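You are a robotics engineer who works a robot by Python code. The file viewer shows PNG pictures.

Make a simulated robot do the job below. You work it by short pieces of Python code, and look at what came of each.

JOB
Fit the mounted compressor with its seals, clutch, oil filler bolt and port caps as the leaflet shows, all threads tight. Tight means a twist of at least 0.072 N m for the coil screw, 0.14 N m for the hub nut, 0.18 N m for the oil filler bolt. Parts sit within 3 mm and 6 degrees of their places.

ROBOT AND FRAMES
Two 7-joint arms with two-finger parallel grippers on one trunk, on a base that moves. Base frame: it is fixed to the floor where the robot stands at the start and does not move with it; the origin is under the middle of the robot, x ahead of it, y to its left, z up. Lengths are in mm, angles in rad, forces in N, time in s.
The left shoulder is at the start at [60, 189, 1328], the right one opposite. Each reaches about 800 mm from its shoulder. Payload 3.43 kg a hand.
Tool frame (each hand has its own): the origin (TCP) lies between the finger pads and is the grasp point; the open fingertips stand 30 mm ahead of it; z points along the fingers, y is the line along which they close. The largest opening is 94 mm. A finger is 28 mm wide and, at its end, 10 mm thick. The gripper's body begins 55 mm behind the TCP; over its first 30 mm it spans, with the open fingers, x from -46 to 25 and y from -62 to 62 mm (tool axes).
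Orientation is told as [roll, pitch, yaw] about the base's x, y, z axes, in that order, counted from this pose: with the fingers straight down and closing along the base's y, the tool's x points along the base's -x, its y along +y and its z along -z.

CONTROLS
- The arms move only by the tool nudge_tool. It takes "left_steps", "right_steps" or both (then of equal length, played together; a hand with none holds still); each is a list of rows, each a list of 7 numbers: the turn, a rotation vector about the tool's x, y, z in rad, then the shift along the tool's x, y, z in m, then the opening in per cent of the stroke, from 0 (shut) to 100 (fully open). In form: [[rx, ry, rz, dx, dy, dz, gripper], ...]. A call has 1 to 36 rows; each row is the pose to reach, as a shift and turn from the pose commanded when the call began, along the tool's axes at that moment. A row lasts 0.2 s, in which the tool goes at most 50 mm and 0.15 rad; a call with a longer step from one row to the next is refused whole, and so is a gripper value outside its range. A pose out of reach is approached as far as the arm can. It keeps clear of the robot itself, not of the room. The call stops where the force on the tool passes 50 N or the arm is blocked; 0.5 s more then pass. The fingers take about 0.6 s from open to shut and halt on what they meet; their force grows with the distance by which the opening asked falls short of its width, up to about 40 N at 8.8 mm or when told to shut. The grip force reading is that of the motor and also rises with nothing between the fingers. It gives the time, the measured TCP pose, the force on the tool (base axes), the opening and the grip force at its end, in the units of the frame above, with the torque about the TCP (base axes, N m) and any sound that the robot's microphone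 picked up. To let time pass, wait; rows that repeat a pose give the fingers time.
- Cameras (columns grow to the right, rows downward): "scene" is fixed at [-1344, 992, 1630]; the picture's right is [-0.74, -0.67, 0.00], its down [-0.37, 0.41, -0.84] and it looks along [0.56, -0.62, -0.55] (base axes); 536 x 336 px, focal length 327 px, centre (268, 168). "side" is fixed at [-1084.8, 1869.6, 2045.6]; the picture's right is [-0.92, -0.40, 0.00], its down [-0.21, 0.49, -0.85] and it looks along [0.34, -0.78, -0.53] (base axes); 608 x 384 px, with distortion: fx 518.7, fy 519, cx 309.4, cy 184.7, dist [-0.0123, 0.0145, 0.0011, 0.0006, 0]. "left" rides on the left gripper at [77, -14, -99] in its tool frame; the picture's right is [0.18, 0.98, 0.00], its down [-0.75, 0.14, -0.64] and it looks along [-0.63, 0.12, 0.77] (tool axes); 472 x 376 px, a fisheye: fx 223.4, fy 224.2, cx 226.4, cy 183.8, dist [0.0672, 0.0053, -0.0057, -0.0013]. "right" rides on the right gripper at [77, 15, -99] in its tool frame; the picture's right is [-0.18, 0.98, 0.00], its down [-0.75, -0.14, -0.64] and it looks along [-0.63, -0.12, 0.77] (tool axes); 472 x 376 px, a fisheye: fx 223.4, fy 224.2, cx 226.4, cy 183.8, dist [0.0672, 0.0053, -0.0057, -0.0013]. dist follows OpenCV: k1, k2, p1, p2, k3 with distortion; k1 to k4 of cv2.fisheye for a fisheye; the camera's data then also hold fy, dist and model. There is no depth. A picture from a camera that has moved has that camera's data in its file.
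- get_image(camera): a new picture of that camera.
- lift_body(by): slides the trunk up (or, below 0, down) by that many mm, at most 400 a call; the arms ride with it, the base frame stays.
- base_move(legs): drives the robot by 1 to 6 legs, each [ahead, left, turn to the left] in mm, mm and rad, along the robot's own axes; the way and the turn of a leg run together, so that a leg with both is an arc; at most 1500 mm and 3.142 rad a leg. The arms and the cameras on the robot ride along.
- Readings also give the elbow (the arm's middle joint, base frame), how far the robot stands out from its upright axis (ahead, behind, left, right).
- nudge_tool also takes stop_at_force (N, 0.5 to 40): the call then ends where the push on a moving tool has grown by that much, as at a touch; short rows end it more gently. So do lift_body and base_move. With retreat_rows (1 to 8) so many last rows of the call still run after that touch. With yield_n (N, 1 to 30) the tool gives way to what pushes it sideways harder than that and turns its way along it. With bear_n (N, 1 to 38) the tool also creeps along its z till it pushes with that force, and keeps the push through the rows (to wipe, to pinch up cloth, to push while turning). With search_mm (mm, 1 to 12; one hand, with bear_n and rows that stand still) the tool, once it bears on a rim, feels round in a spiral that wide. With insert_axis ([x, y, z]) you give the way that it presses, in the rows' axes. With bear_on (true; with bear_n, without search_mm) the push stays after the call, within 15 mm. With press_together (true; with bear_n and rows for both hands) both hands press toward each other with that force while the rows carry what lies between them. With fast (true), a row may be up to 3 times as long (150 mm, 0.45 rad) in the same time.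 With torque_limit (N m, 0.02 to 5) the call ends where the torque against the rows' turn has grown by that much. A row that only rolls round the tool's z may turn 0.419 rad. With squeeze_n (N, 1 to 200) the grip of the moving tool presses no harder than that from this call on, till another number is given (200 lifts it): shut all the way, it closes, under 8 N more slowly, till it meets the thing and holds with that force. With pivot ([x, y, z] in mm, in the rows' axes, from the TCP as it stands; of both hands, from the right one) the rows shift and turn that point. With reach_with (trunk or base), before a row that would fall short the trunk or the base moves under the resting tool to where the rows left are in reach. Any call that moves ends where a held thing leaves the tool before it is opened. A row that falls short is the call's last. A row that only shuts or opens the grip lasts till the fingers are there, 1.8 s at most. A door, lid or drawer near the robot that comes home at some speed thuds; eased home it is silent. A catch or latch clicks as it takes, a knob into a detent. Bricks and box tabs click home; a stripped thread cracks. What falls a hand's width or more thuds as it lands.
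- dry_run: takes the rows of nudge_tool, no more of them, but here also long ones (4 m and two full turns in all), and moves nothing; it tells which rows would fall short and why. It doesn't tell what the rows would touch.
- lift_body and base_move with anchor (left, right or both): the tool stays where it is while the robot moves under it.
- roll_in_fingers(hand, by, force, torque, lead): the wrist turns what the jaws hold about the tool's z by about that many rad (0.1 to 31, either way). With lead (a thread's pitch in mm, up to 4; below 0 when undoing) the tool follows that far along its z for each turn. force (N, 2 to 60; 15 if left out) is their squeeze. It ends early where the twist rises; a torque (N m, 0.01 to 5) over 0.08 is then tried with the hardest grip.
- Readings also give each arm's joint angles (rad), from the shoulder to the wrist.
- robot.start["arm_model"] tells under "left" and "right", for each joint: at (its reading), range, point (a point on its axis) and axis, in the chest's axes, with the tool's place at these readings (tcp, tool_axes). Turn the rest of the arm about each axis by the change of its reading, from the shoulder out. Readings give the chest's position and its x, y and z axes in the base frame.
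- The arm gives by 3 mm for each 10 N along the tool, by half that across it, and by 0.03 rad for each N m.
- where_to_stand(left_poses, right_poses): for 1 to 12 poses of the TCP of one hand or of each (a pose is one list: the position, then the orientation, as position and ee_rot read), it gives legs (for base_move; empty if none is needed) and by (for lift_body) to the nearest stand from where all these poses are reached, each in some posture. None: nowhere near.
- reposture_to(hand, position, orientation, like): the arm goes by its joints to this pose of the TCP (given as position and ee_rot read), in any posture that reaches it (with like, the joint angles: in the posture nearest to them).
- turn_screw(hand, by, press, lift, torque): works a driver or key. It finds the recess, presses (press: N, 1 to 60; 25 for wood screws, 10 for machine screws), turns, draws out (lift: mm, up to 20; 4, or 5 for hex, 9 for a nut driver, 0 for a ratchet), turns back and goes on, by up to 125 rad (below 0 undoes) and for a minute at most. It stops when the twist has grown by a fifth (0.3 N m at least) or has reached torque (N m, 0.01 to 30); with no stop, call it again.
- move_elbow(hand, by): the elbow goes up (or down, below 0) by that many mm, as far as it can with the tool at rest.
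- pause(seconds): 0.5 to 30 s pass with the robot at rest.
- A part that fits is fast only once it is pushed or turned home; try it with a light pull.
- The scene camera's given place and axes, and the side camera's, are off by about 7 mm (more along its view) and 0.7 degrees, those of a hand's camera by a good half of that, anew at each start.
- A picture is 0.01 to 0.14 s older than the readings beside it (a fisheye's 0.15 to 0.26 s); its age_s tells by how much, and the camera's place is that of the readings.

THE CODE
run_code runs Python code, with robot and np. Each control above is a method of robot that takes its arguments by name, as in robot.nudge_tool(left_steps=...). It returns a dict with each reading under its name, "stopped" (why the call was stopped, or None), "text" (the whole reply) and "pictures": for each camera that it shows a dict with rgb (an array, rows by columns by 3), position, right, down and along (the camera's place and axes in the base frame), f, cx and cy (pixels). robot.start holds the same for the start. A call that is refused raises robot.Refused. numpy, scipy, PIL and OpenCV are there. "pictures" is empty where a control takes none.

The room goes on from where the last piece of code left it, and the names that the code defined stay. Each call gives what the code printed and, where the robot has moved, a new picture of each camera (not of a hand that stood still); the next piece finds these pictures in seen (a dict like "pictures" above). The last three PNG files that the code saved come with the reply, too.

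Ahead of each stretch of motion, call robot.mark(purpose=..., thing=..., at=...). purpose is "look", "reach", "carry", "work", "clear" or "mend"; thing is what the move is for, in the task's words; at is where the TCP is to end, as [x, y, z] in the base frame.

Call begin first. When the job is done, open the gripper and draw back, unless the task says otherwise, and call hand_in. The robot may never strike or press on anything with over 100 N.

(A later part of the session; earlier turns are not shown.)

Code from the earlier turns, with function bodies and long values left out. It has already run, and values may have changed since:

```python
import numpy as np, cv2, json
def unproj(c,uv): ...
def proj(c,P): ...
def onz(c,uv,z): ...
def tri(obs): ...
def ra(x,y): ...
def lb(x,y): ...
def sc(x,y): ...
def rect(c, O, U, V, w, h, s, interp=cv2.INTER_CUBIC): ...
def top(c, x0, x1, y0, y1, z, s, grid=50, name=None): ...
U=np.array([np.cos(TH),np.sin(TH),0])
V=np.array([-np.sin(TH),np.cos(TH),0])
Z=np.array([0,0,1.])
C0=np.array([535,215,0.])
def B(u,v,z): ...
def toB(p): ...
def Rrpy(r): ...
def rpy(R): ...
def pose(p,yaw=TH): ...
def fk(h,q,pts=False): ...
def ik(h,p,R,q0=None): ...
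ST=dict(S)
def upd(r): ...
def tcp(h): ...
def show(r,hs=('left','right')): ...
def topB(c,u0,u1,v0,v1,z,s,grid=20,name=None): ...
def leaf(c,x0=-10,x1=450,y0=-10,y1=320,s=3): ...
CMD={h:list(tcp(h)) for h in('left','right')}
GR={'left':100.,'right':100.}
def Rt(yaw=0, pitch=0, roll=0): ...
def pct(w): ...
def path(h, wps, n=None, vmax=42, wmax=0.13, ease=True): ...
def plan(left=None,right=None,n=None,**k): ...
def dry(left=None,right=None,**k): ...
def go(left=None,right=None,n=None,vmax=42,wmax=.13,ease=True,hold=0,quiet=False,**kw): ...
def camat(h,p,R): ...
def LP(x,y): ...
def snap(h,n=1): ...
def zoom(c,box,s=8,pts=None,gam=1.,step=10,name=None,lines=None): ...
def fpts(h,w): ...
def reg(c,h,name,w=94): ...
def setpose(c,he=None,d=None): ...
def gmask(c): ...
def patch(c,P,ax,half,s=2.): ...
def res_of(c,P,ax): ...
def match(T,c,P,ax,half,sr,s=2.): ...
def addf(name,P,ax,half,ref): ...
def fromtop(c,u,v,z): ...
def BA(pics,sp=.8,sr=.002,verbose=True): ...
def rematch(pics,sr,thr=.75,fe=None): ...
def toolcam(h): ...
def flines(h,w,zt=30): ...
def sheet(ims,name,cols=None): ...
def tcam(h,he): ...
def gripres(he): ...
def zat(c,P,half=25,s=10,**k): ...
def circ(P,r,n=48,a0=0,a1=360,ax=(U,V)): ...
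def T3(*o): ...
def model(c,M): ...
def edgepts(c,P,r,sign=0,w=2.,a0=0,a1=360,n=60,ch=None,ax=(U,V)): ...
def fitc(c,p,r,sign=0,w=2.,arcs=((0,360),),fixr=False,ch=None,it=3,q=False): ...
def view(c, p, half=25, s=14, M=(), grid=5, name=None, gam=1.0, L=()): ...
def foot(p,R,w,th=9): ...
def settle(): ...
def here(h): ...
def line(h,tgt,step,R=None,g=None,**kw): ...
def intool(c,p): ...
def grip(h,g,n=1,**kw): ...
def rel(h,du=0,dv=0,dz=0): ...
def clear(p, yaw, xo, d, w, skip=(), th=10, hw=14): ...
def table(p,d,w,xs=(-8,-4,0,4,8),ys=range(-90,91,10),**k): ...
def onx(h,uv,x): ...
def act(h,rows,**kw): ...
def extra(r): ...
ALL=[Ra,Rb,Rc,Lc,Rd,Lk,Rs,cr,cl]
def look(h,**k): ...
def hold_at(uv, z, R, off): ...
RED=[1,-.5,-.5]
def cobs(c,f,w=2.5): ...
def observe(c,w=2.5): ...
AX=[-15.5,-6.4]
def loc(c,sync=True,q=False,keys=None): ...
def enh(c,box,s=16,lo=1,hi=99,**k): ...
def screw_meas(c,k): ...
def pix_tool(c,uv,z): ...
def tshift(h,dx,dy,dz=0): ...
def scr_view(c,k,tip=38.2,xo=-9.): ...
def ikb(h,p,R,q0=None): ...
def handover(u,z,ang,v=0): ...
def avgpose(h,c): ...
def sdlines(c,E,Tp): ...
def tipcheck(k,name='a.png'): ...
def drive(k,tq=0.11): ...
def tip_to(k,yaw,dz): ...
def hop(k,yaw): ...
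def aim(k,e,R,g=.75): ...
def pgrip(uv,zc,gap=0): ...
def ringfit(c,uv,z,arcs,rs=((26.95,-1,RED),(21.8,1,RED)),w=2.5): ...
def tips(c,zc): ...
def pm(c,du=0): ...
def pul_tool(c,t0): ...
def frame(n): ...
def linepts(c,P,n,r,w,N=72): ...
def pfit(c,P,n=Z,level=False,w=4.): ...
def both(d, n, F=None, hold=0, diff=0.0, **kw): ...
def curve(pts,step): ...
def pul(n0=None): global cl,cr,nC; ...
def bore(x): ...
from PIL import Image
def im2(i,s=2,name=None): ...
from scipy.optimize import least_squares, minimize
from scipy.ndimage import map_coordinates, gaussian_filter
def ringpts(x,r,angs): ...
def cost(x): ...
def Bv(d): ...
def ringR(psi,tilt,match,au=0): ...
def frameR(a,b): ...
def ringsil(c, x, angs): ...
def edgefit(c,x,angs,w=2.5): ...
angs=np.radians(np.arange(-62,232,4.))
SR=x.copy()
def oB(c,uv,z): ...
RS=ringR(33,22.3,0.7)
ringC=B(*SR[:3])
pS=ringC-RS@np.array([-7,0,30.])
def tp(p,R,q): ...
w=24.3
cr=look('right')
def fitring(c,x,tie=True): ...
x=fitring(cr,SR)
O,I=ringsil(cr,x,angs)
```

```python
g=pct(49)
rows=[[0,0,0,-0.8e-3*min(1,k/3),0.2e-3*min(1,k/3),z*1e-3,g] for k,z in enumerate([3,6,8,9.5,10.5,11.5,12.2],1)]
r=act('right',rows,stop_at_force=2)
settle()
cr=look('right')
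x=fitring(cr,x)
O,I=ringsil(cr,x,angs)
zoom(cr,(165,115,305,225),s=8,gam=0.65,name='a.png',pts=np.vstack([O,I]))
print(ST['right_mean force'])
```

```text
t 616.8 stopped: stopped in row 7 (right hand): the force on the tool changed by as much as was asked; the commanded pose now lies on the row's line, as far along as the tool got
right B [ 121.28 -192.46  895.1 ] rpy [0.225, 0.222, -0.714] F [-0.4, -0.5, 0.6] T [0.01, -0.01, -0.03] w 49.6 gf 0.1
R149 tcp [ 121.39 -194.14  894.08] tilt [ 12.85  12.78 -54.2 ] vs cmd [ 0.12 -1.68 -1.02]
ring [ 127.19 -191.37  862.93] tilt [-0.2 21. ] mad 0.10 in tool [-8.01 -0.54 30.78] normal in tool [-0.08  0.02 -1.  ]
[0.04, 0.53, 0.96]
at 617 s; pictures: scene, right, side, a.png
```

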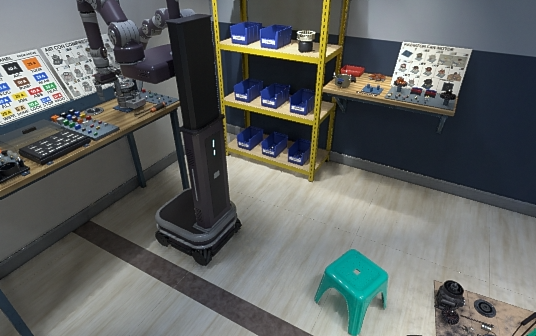

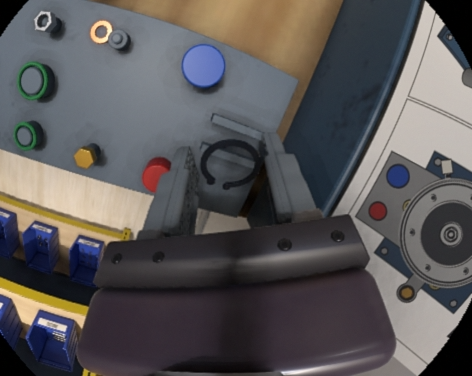

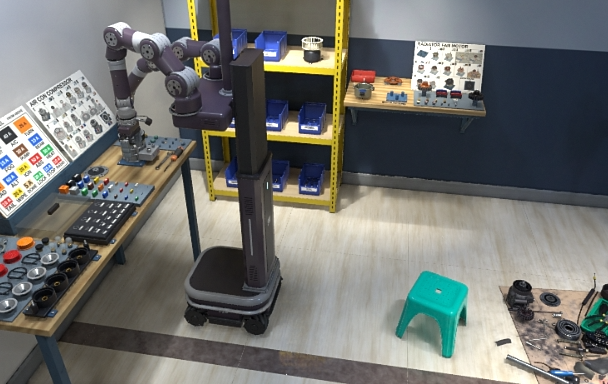

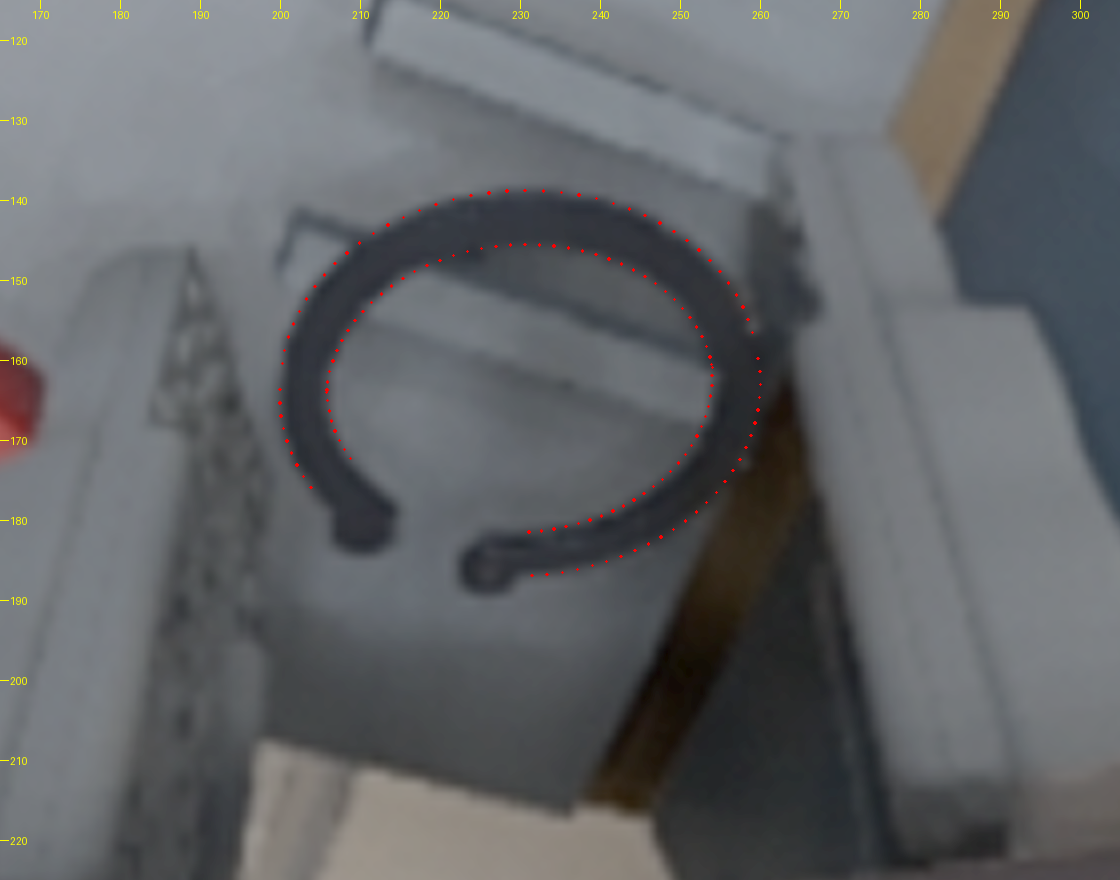

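```python
robot.mark(purpose='reach',thing='snap ring',at=list(CMD['right'][0]))
rows=[[0.025,0,0,0,0.4e-3,1.0e-3,g],[0.025,0,0,0,0.4e-3,1.4e-3,0],[0.025,0,0,0,0.4e-3,1.4e-3,0]]
r=act('right',rows,squeeze_n=15)
settle()
cr=look('right')
x=fitring(cr,x)
O,I=ringsil(cr,x,angs)
zoom(cr,(165,115,305,225),s=8,gam=0.65,name='a.png',pts=np.vstack([O,I]))
print(ST['right_mean force'],ST['right_grip_width'],ST['right_grip_force'],GR)
```

```text
t 618.7 stopped: None
right B [ 120.73 -193.46  893.1 ] rpy [0.208, 0.22, -0.709] F [-0.3, 0.1, 3.2] T [-0.1, 0.1, -0.01] w 43.9 gf 11.4
R150 tcp [ 120.88 -193.63  893.3 ] tilt [ 11.64  12.73 -54.03] vs cmd [ 0.14 -0.16  0.2 ]
ring [ 126.26 -191.82  863.72] tilt [-0.1 18. ] mad 0.18 in tool [-8.17 -0.44 28.99] normal in tool [-0.04  0.02 -1.  ]
[-0.04, -0.14, 3.15] 43.9 12.2 {'left': 100, 'right': 0}
at 619 s; pictures: scene, right, side, a.png
```

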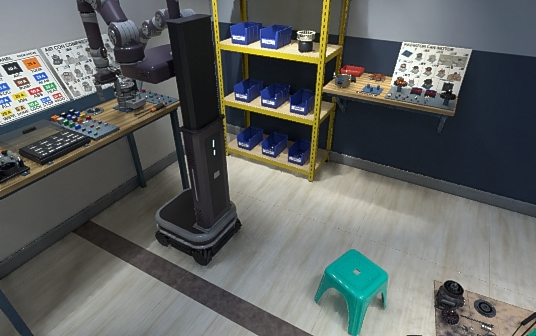

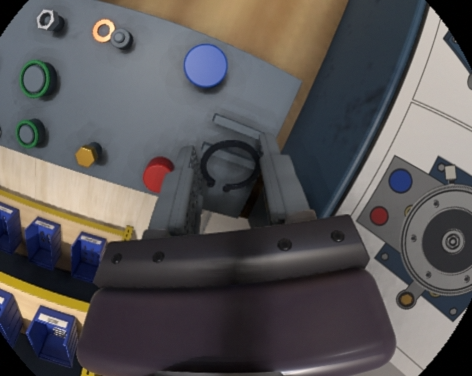

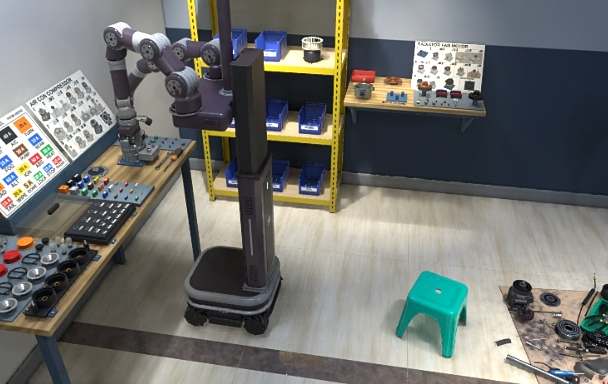

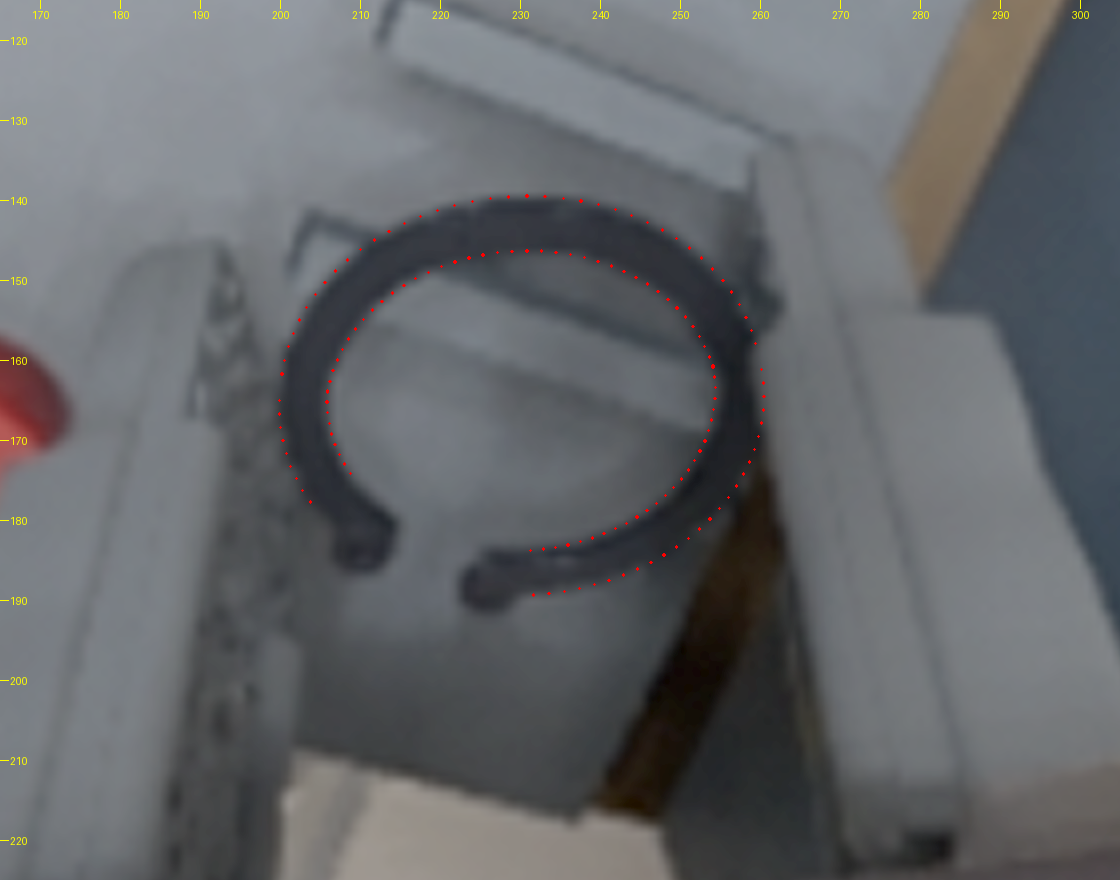

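```python
import cv2
def leaf(c,v0,v1,s0,s1,sc):
    # s along slope from bottom edge
    d=np.array([149,0,268.]); d/=np.linalg.norm(d)
    vv,ss=np.meshgrid(np.arange(v1,v0,-1/sc),np.arange(s1,s0,-1/sc))
    Q=np.stack([188+ss*d[0],vv,919+ss*d[2]],-1).reshape(-1,3)
    P=C0*np.array([1,1,0])+Q[:,:1]*U+Q[:,1:2]*V+Q[:,2:]*Z
    uv=np.array(proj(c,P)).reshape(vv.shape+(2,)).astype(np.float32)
    return Image.fromarray(np.clip(cv2.remap(c['rgb'].astype(np.float32),uv[...,0],uv[...,1],cv2.INTER_CUBIC),0,255).astype(np.uint8))
names={c['name']:i for i,c in enumerate(ALL)}
leaf(ALL[names['R145']],-230,230,0,310,2.4).save('a.png')
leaf(ALL[names['L144']],-230,230,0,310,2.4).save('b.png')
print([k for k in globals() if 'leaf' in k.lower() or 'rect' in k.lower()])
```

```text
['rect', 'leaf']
at 619 s; pictures: a.png, b.png
```

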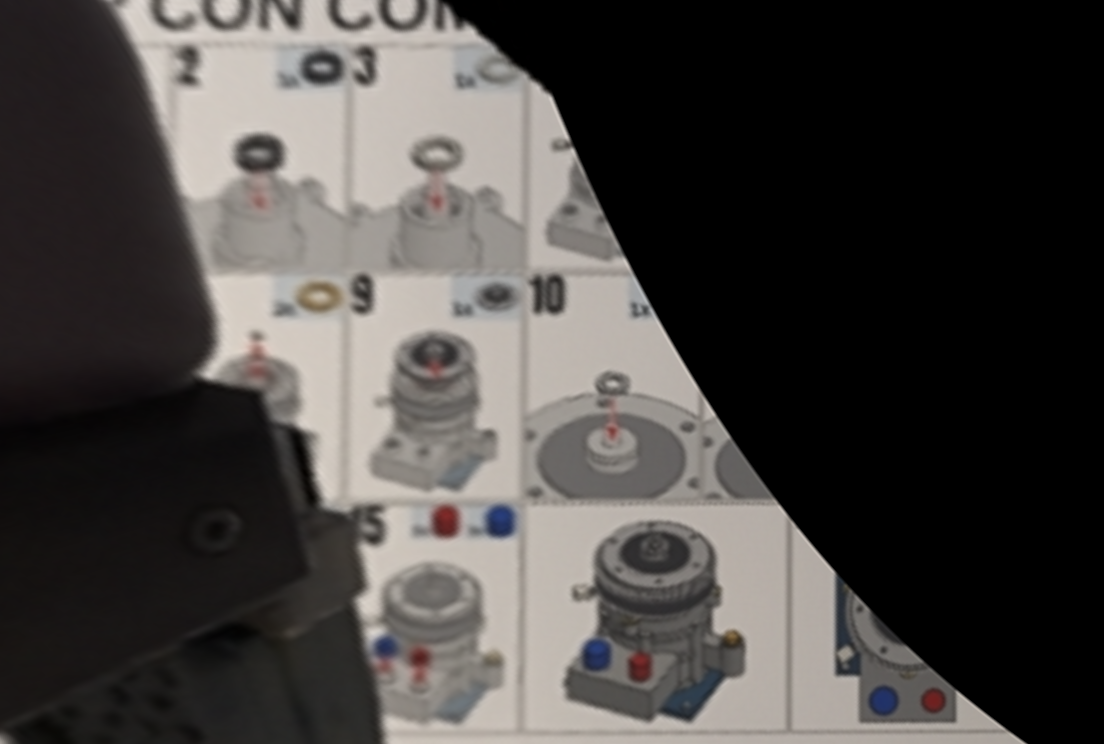

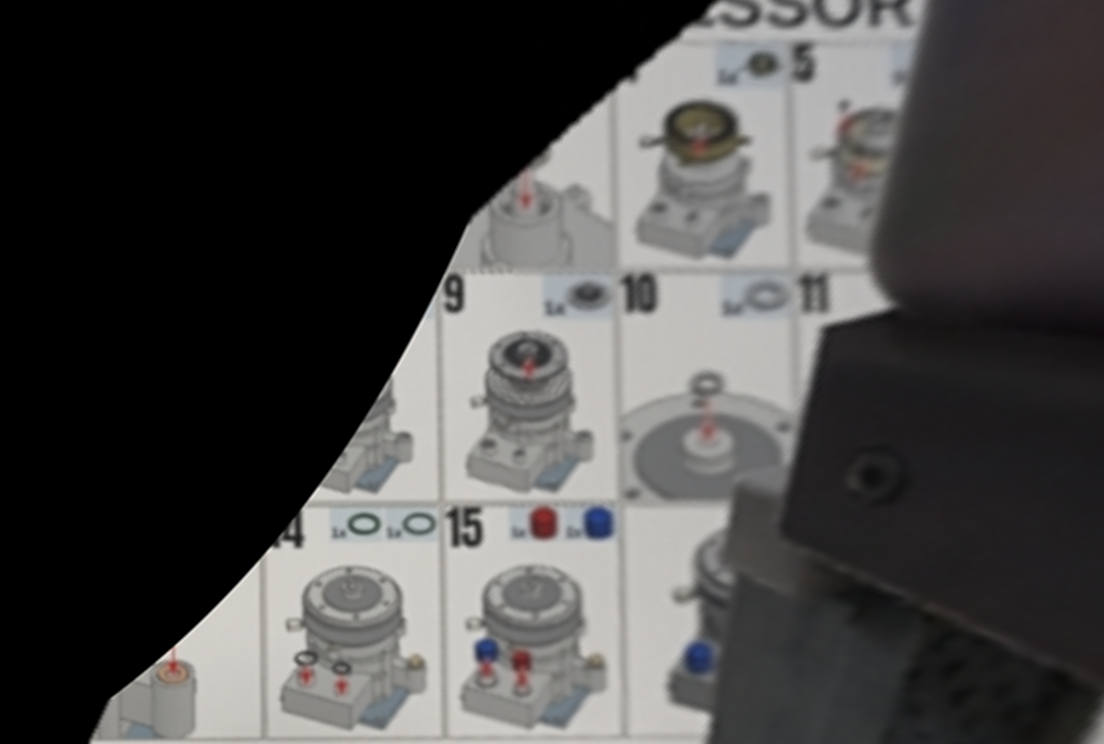

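```python
d=np.array([149,0,268.]); d/=np.linalg.norm(d)
P7=B(188+150*d[0],190,919+150*d[2])
L=[]
for i,c in enumerate(ALL):
    uv=np.array(proj(c,P7)).ravel(); dd=np.linalg.norm(np.array(c['position'])-P7)
    if 10<uv[0]<462 and 5<uv[1]<366 and np.hypot(uv[0]-226,uv[1]-184)<255:
        L.append((round(dd),i,c['name'],np.round(uv)))
L.sort(key=lambda x:x[0])
print(L[:24])
ims=[leaf(ALL[l[1]],70,250,95,200,1.6) for l in L[:24]]
sheet(ims,'a.png',cols=4)
```

```text
[(367, 63, 'R105', array([448., 159.])), (374, 61, 'R103', array([443., 156.])), (392, 2, 'R14', array([446., 259.])), (418, 23, 'R65', array([ 27., 323.])), (420, 22, 'R64', array([ 30., 321.])), (421, 21, 'R63', array([ 31., 318.])), (421, 24, 'R66', array([ 34., 304.])), (422, 20, 'R62', array([ 36., 306.])), (445, 3, 'L15', array([201., 357.])), (449, 15, 'L57', array([204., 358.])), (449, 17, 'L59', array([204., 359.])), (449, 105, 'L147', array([205., 360.])), (450, 8, 'L48', array([204., 358.])), (450, 10, 'L52', array([204., 358.])), (450, 12, 'L54', array([204., 358.])), (463, 99, 'R141', array([103., 312.])), (464, 97, 'R139', array([104., 310.])), (464, 101, 'R143', array([104., 311.])), (465, 14, 'R56', array([378., 344.])), (465, 87, 'R129', array([105., 291.])), (465, 95, 'R137', array([104., 305.])), (466, 11, 'R53', array([377., 342.])), (466, 13, 'R55', array([377., 343.])), (466, 91, 'R133', array([106., 296.]))]
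at 619 s; pictures: a.png
```

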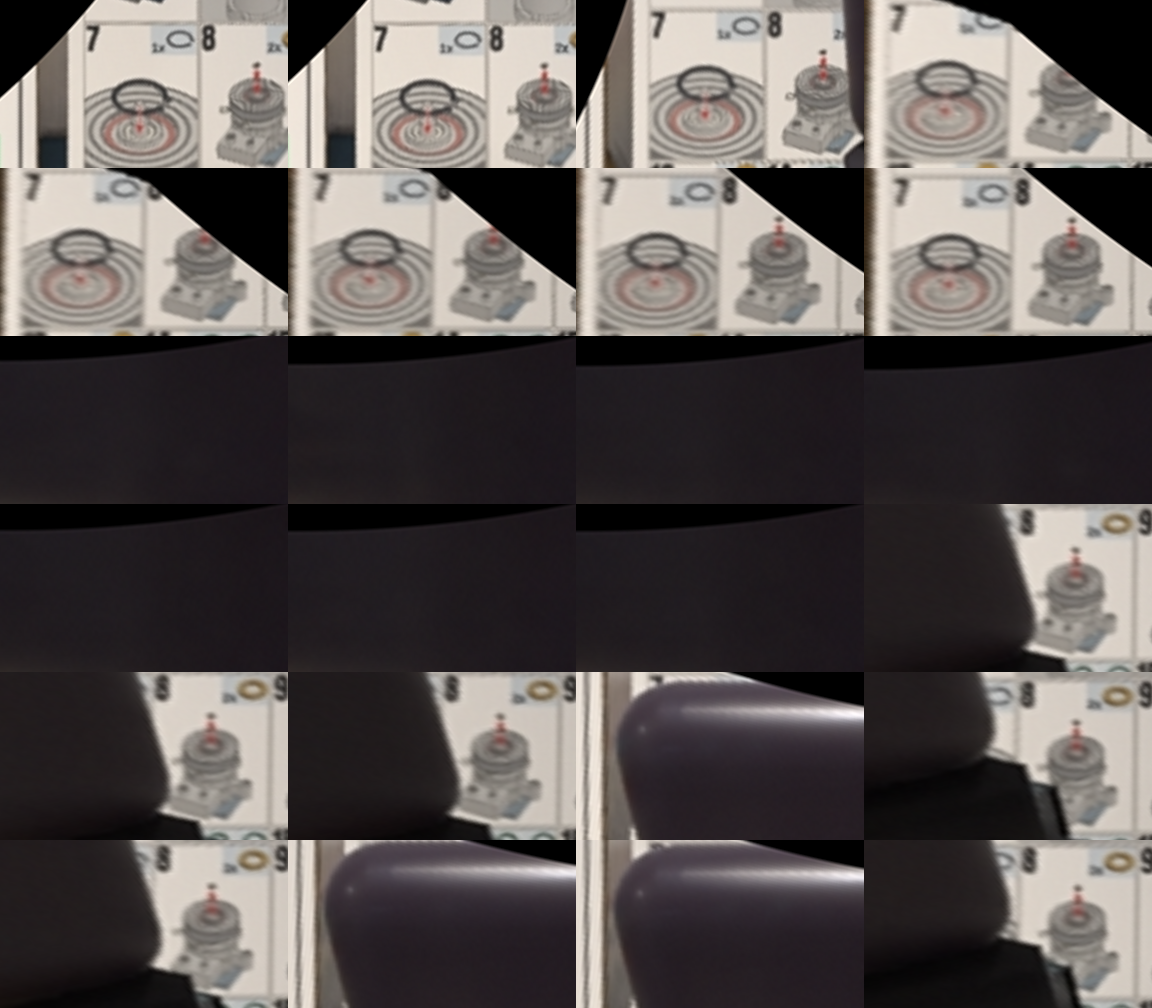

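```python
rt=intool(cr,x[:3])
l1=np.ravel(pix_tool(cr,(209.5,182.5),28.0)); l2=np.ravel(pix_tool(cr,(225.5,188),28.0))
gd=(l1+l2)[:2]/2-rt[:2]; print(l1,l2,gd,np.degrees(np.arctan2(gd[1],gd[0])))
def gapdir(yaw):
    w=Rt(yaw)@np.r_[gd,0]; return np.degrees(np.arctan2(w@V,w@U))
print([(y,round(gapdir(y),1)) for y in (-60,-55,-50,-45)])
yS=min(np.arange(-80,-20,.5),key=lambda y:abs(gapdir(y)+90)); print(yS)
RP=Rt(yS)
def overnose(z,R,off): return B(AX[0],AX[1],z)-R@np.array(off,float)
p0,R0=CMD['right']
RW=[(p0-R0[:,2]*22-U*2+Z*3,R0,0),(B(85,-165,1010),Rt(yS,6,6) if False else RP,0),(B(20,-50,1062),RP,0),(overnose(1026,RP,rt),RP,0)]
dry(right=RW)
```

```text
[-582.59 -192.89  731.66] [-633.77 -123.18  734.22] [-600.01 -157.6 ] -165.28329536953964
[(-60, np.float64(-74.7)), (-55, np.float64(-69.7)), (-50, np.float64(-64.7)), (-45, np.float64(-59.7))]
-75.5
11 rows; every row is in reach
at 619 s; pictures: scene, side
```

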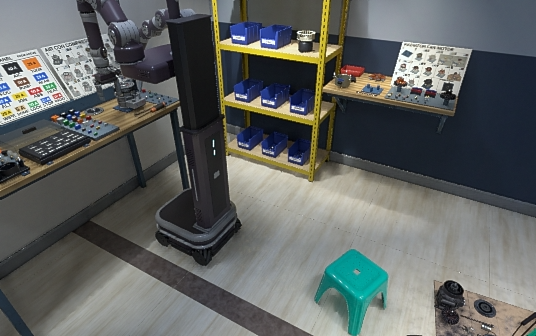

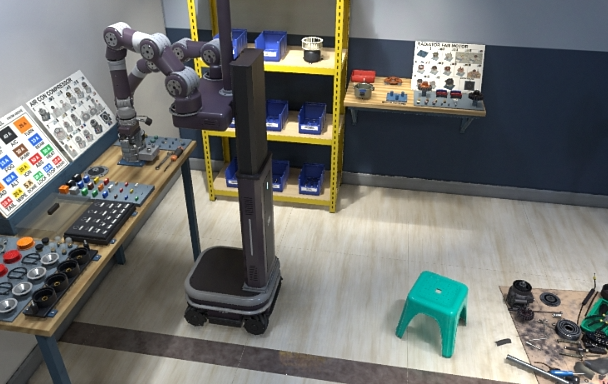

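```python
def pix_tz(c,uv,zt):
    o=c['tR'].T@(np.array(c['position'])-c['tp'])
    q=c['tR'].T@(np.ravel(onz(c,uv,np.array(c['position'])[2]-100))-c['tp'])
    d=q-o; return o+d*(zt-o[2])/d[2]
l1=pix_tz(cr,(209.5,182.5),28.0); l2=pix_tz(cr,(225.5,188),28.0)
gd=(l1+l2)[:2]/2-rt[:2]; print(l1,l2,gd,np.degrees(np.arctan2(gd[1],gd[0])))
yS=min(np.arange(-80,-20,.5),key=lambda y:abs(gapdir(y)+90)); print(yS)
RP=Rt(yS)
RW=[(p0-R0[:,2]*22-U*2+Z*3,R0,0),(B(85,-165,1005),RP,0),(B(15,-55,1060),RP,0),(overnose(1025,RP,rt),RP,0)]
dry(right=RW)
print(toB(overnose(985,RP,rt)+RP@np.array([77,15,-99])))
```

```text
[-20.16 -18.71  28.  ] [-27.9   -7.63  28.  ] [-15.86 -12.73] -141.23690504143883
-51.0
9 rows; every row is in reach
[ -57.1    69.5  1112.99]
at 619 s; pictures: scene, side
```

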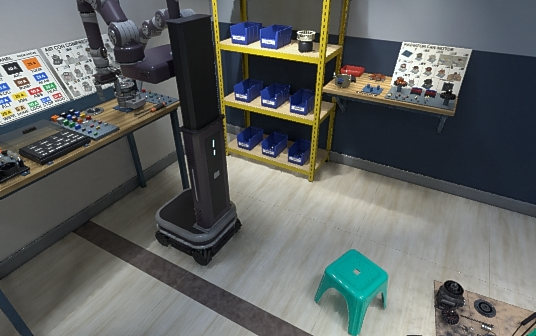

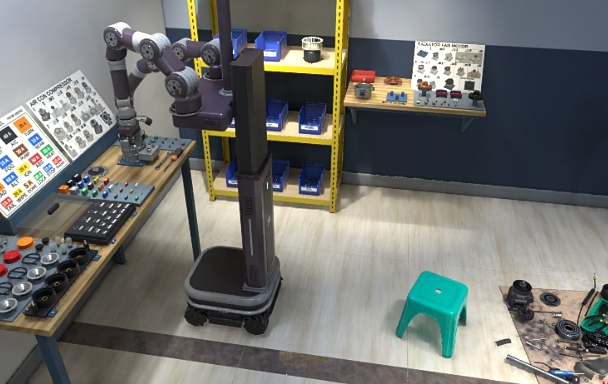

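```python
robot.mark(purpose='carry',thing='snap ring',at=list(overnose(985,RP,rt)))
r=go(right=RW,left=[(B(-106,178,1010),Rt(0),100)],n=16)
settle()
cr=look('right'); cl=look('left')
def ring_hand(c,rt0,n0=(0,0,-1.)):
    Cb=toB(c['tp']+c['tR']@rt0); nb=c['tR']@np.array(n0); nb=np.array([nb@U,nb@V,nb[2]])
    return np.r_[Cb,-np.arctan(nb[0]/nb[2]),-np.arctan(nb[1]/nb[2]),SR[5:]]
x=ring_hand(cr,rt,(-0.04,0.02,-1))
O,I=ringsil(cr,x,angs)
zoom(cr,(165,85,305,225),s=8,gam=0.8,name='a.png',pts=np.vstack([O,I]))
```

```text
left meas-target [1.09 1.55 0.1 ]
right meas-target [ 0.37  2.84 -0.99]
t 623.3 stopped: None
left B [-104.91  179.55 1010.1 ] rpy [-0.003, 0.001, 0.234] F [-0.4, -0.4, -1.1] T [0.01, 0.01, -0.01] w 93.9 gf 0.1
right B [ -19.93    3.07 1053.  ] rpy [0.0, -0.002, -0.657] F [-0.2, 0.3, 0.3] T [-0.01, -0.01, 0.03] w 43.9 gf 12.0
R151 tcp [ -20.47    3.11 1053.47] tilt [  0.01  -0.06 -50.98] vs cmd [-0.17  2.89 -0.52]
L152 tcp [-106.09  177.4  1009.75] tilt [-0.22  0.07  0.08] vs cmd [-0.09 -0.6  -0.25]
at 624 s; pictures: scene, right, left, side, a.png
```

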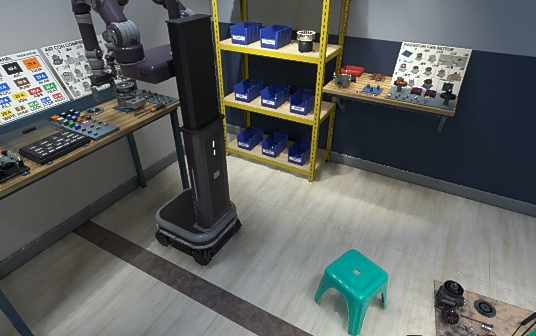

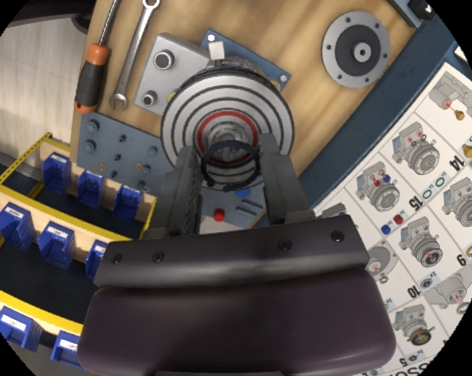

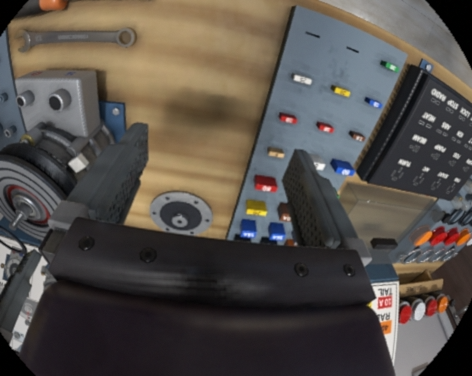

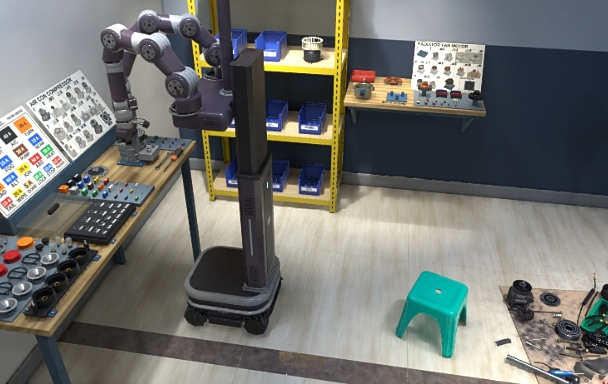

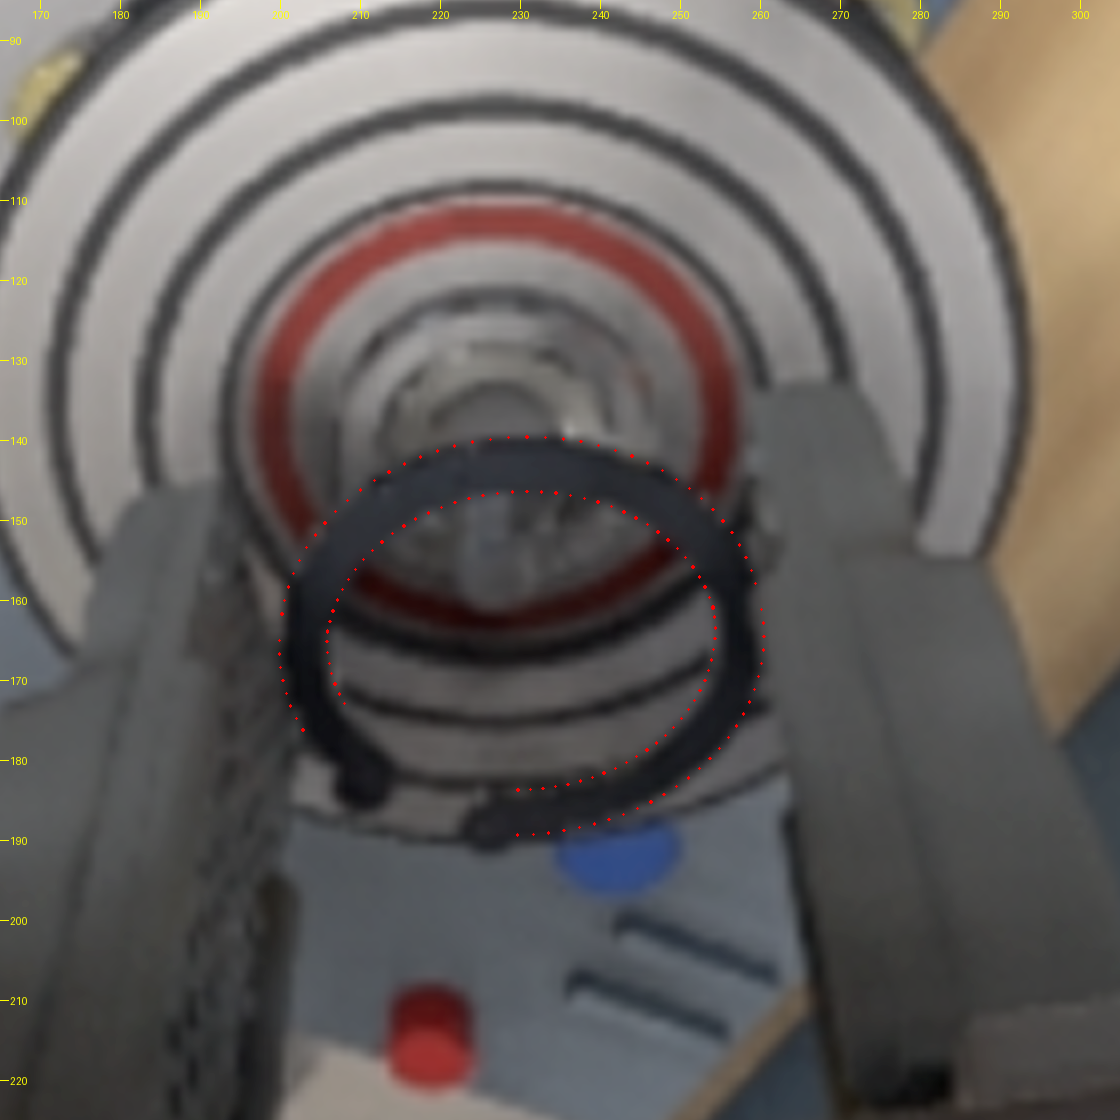

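```python
loc(cr)
def dark_circ(c,p,r,arcs,w=2.5):
    g=gaussian_filter(c['rgb'].astype(float).mean(2),0.5)
    a=np.radians(np.concatenate([np.arange(a0,a1,3.) for a0,a1 in arcs]))
    s=np.linspace(-w,w,41)
    Q=np.stack([p[0]+(r+s[None,:])*np.cos(a)[:,None],p[1]+(r+s[None,:])*np.sin(a)[:,None],np.full((len(a),41),p[2])],-1).reshape(-1,3)
    P=C0*np.array([1,1,0])+Q[:,:1]*U+Q[:,1:2]*V+Q[:,2:]*Z
    uv=np.array(proj(c,P)); v=map_coordinates(g,[uv[:,1],uv[:,0]],order=3).reshape(len(a),41)
    rr=r+s[v.argmin(1)]
    f=least_squares(lambda y:y[0]*np.cos(a)+y[1]*np.sin(a)+y[2]-rr,[0,0,r],loss='soft_l1',f_scale=.1)
    return p[0]+f.x[0],p[1]+f.x[1],f.x[2],np.median(abs(f.fun))
for z in (984.6,):
  for r_ in (29.8,38,46.3):
    print(r_,np.round(dark_circ(cr,(AX[0],AX[1],z),r_,((40,220),)),2))
fitc(cr,(AX[0],AX[1],981),26.9,sign=-1,ch=RED,arcs=((20,240),))
fitc(cr,(AX[0],AX[1],981),22.5,sign=1,ch=RED,arcs=((20,240),))
print(pfit(cr,B(AX[0],AX[1],984.6)))
view(cr,(AX[0],AX[1],984.6),half=60,s=8,M=[((AX[0],AX[1],984.6),r_) for r_ in (30,38,46)]+[((AX[0],AX[1],981),26.9),((AX[0],AX[1],985.7),16.5)],name='a.png',grid=10)
```

```text
loc ['portL', 'portR', 'psL', 'hubdark'] d [ 1.44 -0.25 -0.43] px 0.05 tcp [ -19.03    2.87 1053.04]
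29.8 [-15.7   -5.63  29.54   0.06]
38 [-15.52  -6.    38.42   0.06]
46.3 [-15.51  -6.02  48.42   0.04]
circle [-15.36  -6.25 981.  ] r 27.11 n 44 mad 0.09
circle [-15.4   -6.22 981.  ] r 22.92 n 44 mad 0.08
R151 centre [-15.65  -5.72 985.  ] tilt(u,v) deg [0.17 0.13] n [53, 45] mad 0.18 
(array([521.08, 205.83, 985.  ]), array([0., 0., 1.]), [38.3, 48.3])
at 624 s; pictures: a.png
```

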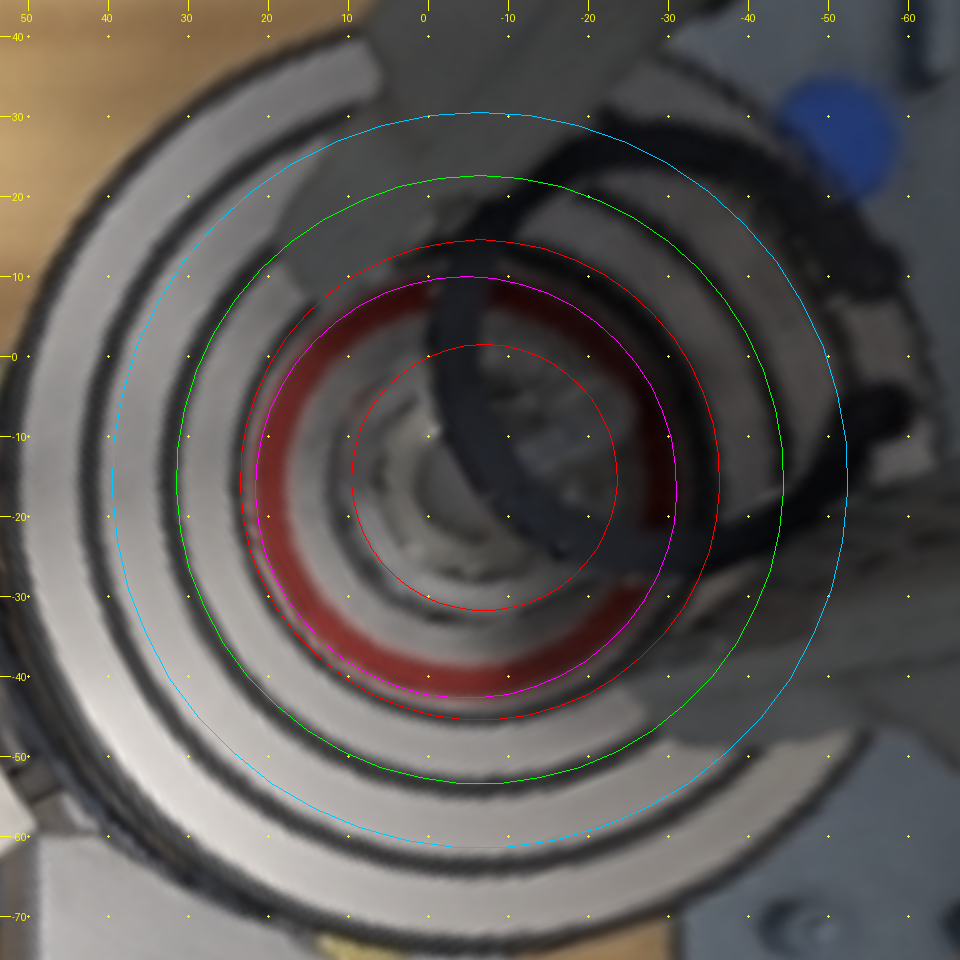

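```python
AX2=np.array([-15.45,-6.15])
def overnose(z,R,off): return B(AX2[0],AX2[1],z)-R@np.array(off,float)
r=go(right=[(overnose(991,RP,rt),RP,0)],n=7)
settle()
cr=look('right'); cl=look('left')
def nose_in(c,arcs=((30,230),)):
    a=[dark_circ(c,(AX2[0],AX2[1],984.7),r_,arcs) for r_ in (38.4,48.4)]
    return a
loc(cr)
print(np.round(nose_in(cr,((65,195),)),2))
fitc(cr,(AX[0],AX[1],981),27.1,sign=-1,ch=RED,arcs=((60,200),),fixr=True)
print('ring at',toB(cr['tp']+cr['tR']@rt))
view(cr,(AX2[0],AX2[1],985.7),half=40,s=12,M=[((AX2[0],AX2[1],984.7),r_) for r_ in (38.4,)]+[((AX2[0],AX2[1],981),27.1),((AX2[0],AX2[1],985.7),16.5)],name='a.png',grid=10)
zat(cl,B(AX2[0],AX2[1],990),half=45,s=11,name='b.png',gam=0.7)
```

```text
right meas-target [ 0.32 -1.31  0.31]
t 625.5 stopped: None
right B [ -19.93   -0.84 1020.3 ] rpy [0.002, -0.002, -0.657] F [-0.4, -0.3, -0.2] T [0.01, -0.01, 0.02] w 43.9 gf 11.4
R153 tcp [ -20.42   -0.74 1019.64] tilt [  0.07   0.03 -50.99] vs cmd [-0.17 -1.21 -0.35]
L154 tcp [-106.1   177.41 1009.75] tilt [-0.22  0.07  0.08] vs cmd [-0.01  0.01 -0.  ]
loc ['portL', 'portR', 'psL', 'hubdark'] d [ 0.63 -0.71  0.81] px 0.09 tcp [ -19.78   -1.45 1020.46]
[[-15.61  -6.04  38.31   0.06]
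 [-15.54  -6.08  48.31   0.02]]
circle [-15.41  -6.36 981.  ] r 27.10 n 28 mad 0.10
ring at [-14.95  -8.05 991.47]
at 626 s; pictures: scene, right, side, a.png, b.png
```

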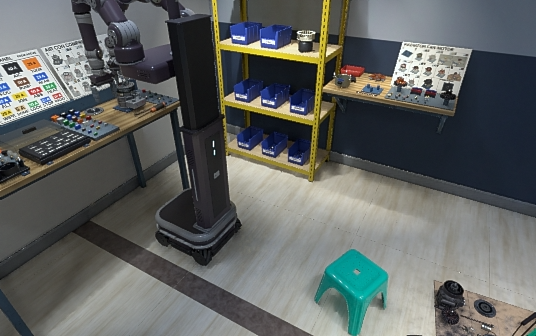

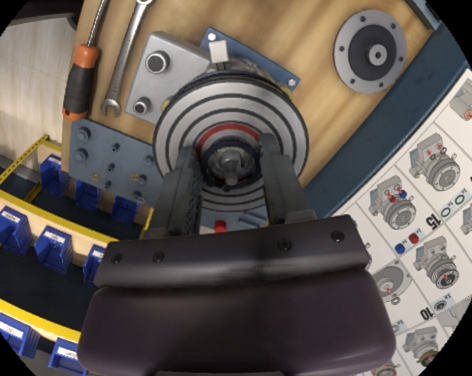

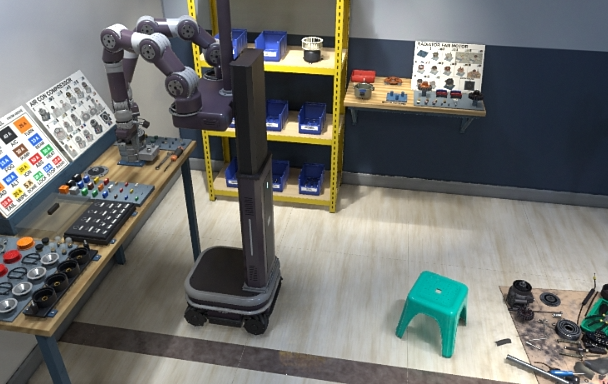

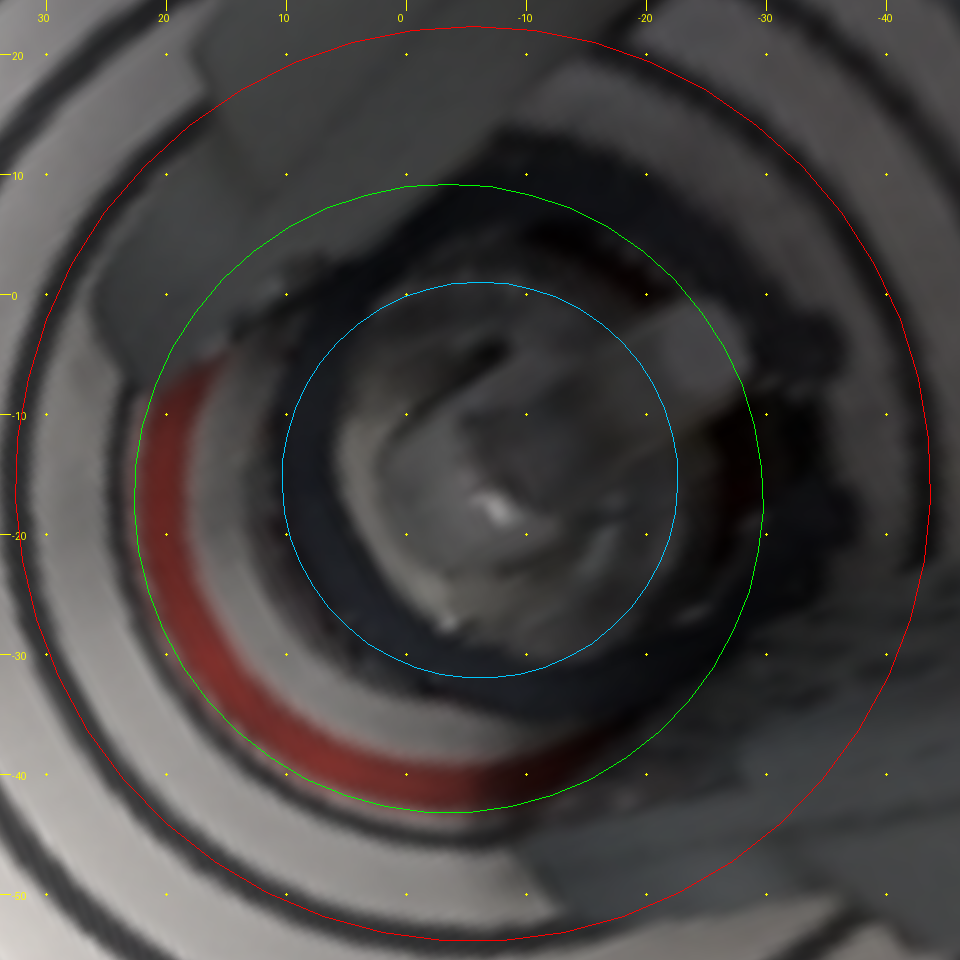

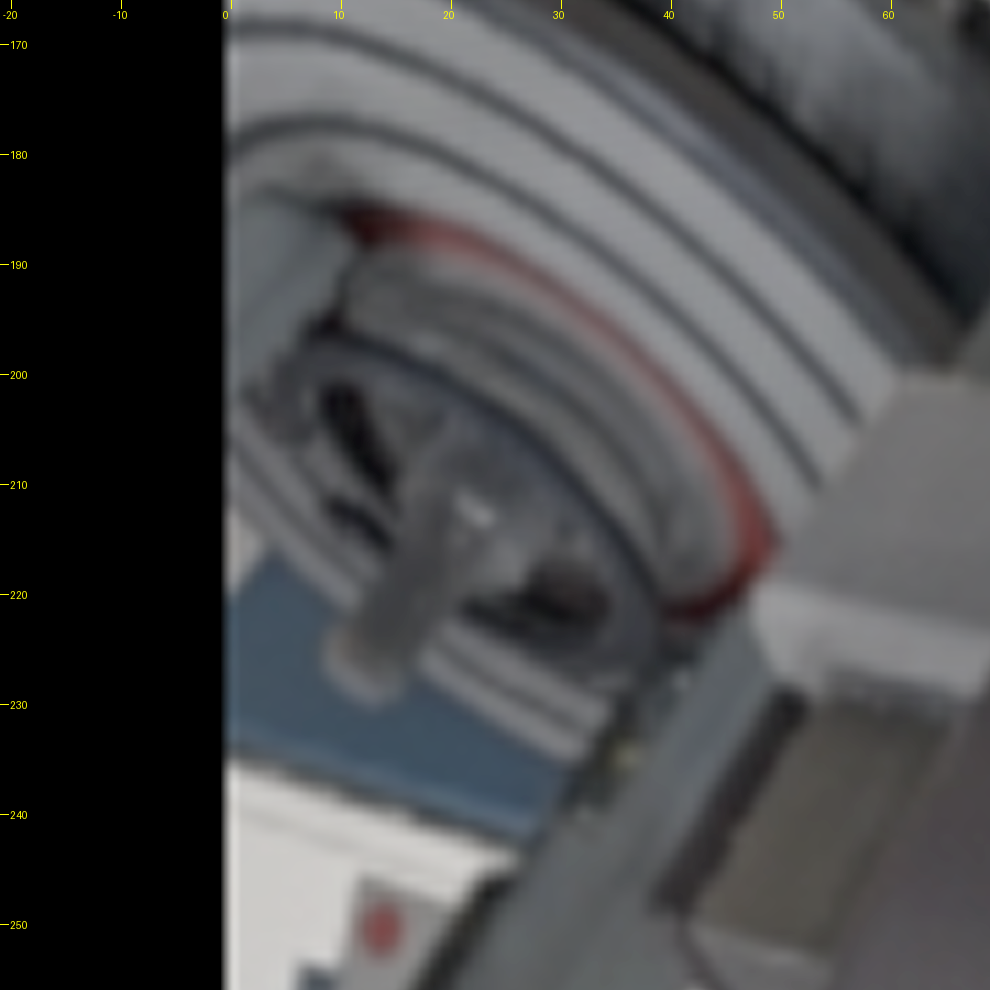

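```python
def ringerr(c):
    loc(c)
    a=np.array(nose_in(c,((65,195),)))[:,:2].mean(0)
    p=toB(c['tp']+c['tR']@rt); print('axis',np.round(a,2),'ring',np.round(p,2),'err',np.round(p[:2]-a,2)); return p[:2]-a,p[2]
p,R=CMD['right']
r=go(right=[(p+Bv((-0.5,1.8,-3.5)),R,0)],n=4)
settle()
cr=look('right'); e,zr=ringerr(cr)
```

```text
right meas-target [-0.14  1.91 -0.36]
t 627.1 stopped: None
right B [ -20.43    2.26 1016.6 ] rpy [0.0, -0.002, -0.657] F [0.3, -0.3, 0.4] T [-0.03, -0.01, 0.0] w 43.9 gf 11.6
R155 tcp [ -21.35    0.78 1017.05] tilt [  0.07  -0.05 -51.04] vs cmd [-1.07  0.42  0.09]
loc ['portL', 'portR', 'psL', 'hubdark'] d [1.08 0.19 0.41] px 0.05 tcp [ -20.27    0.96 1017.46]
axis [-15.62  -6.04] ring [-15.43  -5.66 988.47] err [0.19 0.38]
at 628 s; pictures: scene, right, side
```

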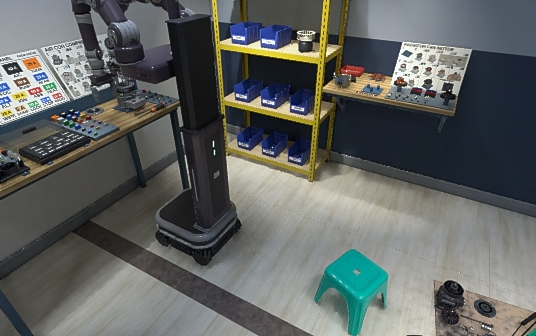

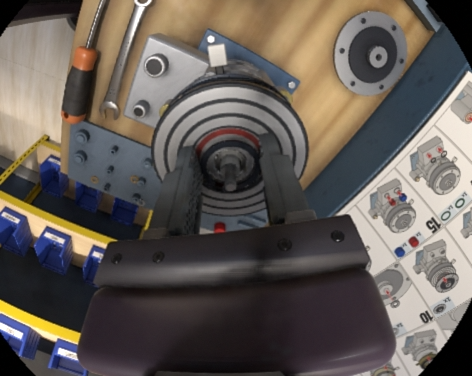

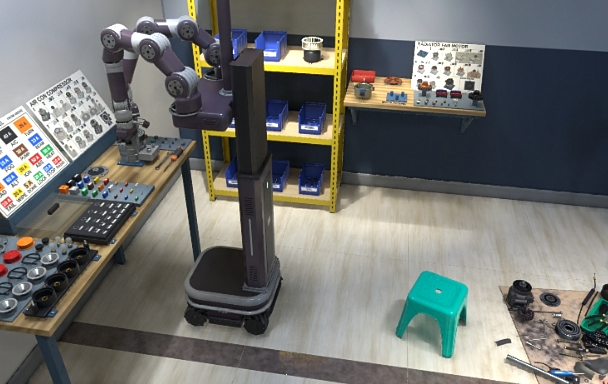

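```python
p,R=CMD['right']
r=line('right',p+Bv((-0.1,-0.3,-4.0)),0.8,stop_at_force=2)
settle()
cr=look('right'); e,zr=ringerr(cr); cl=look('left')
view(cr,(AX2[0],AX2[1],985.7),half=40,s=12,M=[((AX2[0],AX2[1],985.7),16.5)],name='a.png',grid=10,gam=0.7)
zat(cl,B(AX2[0],AX2[1],990),half=35,s=14,name='b.png',gam=0.7)
```

```text
t 629.4 stopped: stopped in row 6 (right hand): the force on the tool changed by as much as was asked; the commanded pose now lies on the row's line, as far along as the tool got
right B [ -21.28    0.41 1015.2 ] rpy [0.0, -0.002, -0.657] F [0.9, 0.7, 0.1] T [0.0, -0.01, -0.01] w 43.9 gf 12.0
R156 tcp [ -21.44    0.73 1014.49] tilt [  0.08  -0.01 -51.08] vs cmd [-0.17  0.32 -0.71]
loc ['portL', 'portR', 'psL', 'hubdark'] d [ 0.85 -0.4   0.49] px 0.07 tcp [ -20.6     0.32 1014.98]
axis [-15.65  -6.09] ring [-15.77  -6.29 985.99] err [-0.12 -0.19]
L157 tcp [-106.    177.38 1009.75] tilt [-0.22  0.07  0.09] vs cmd [ 0.1  -0.02  0.  ]
at 630 s; pictures: scene, side, a.png, b.png
```

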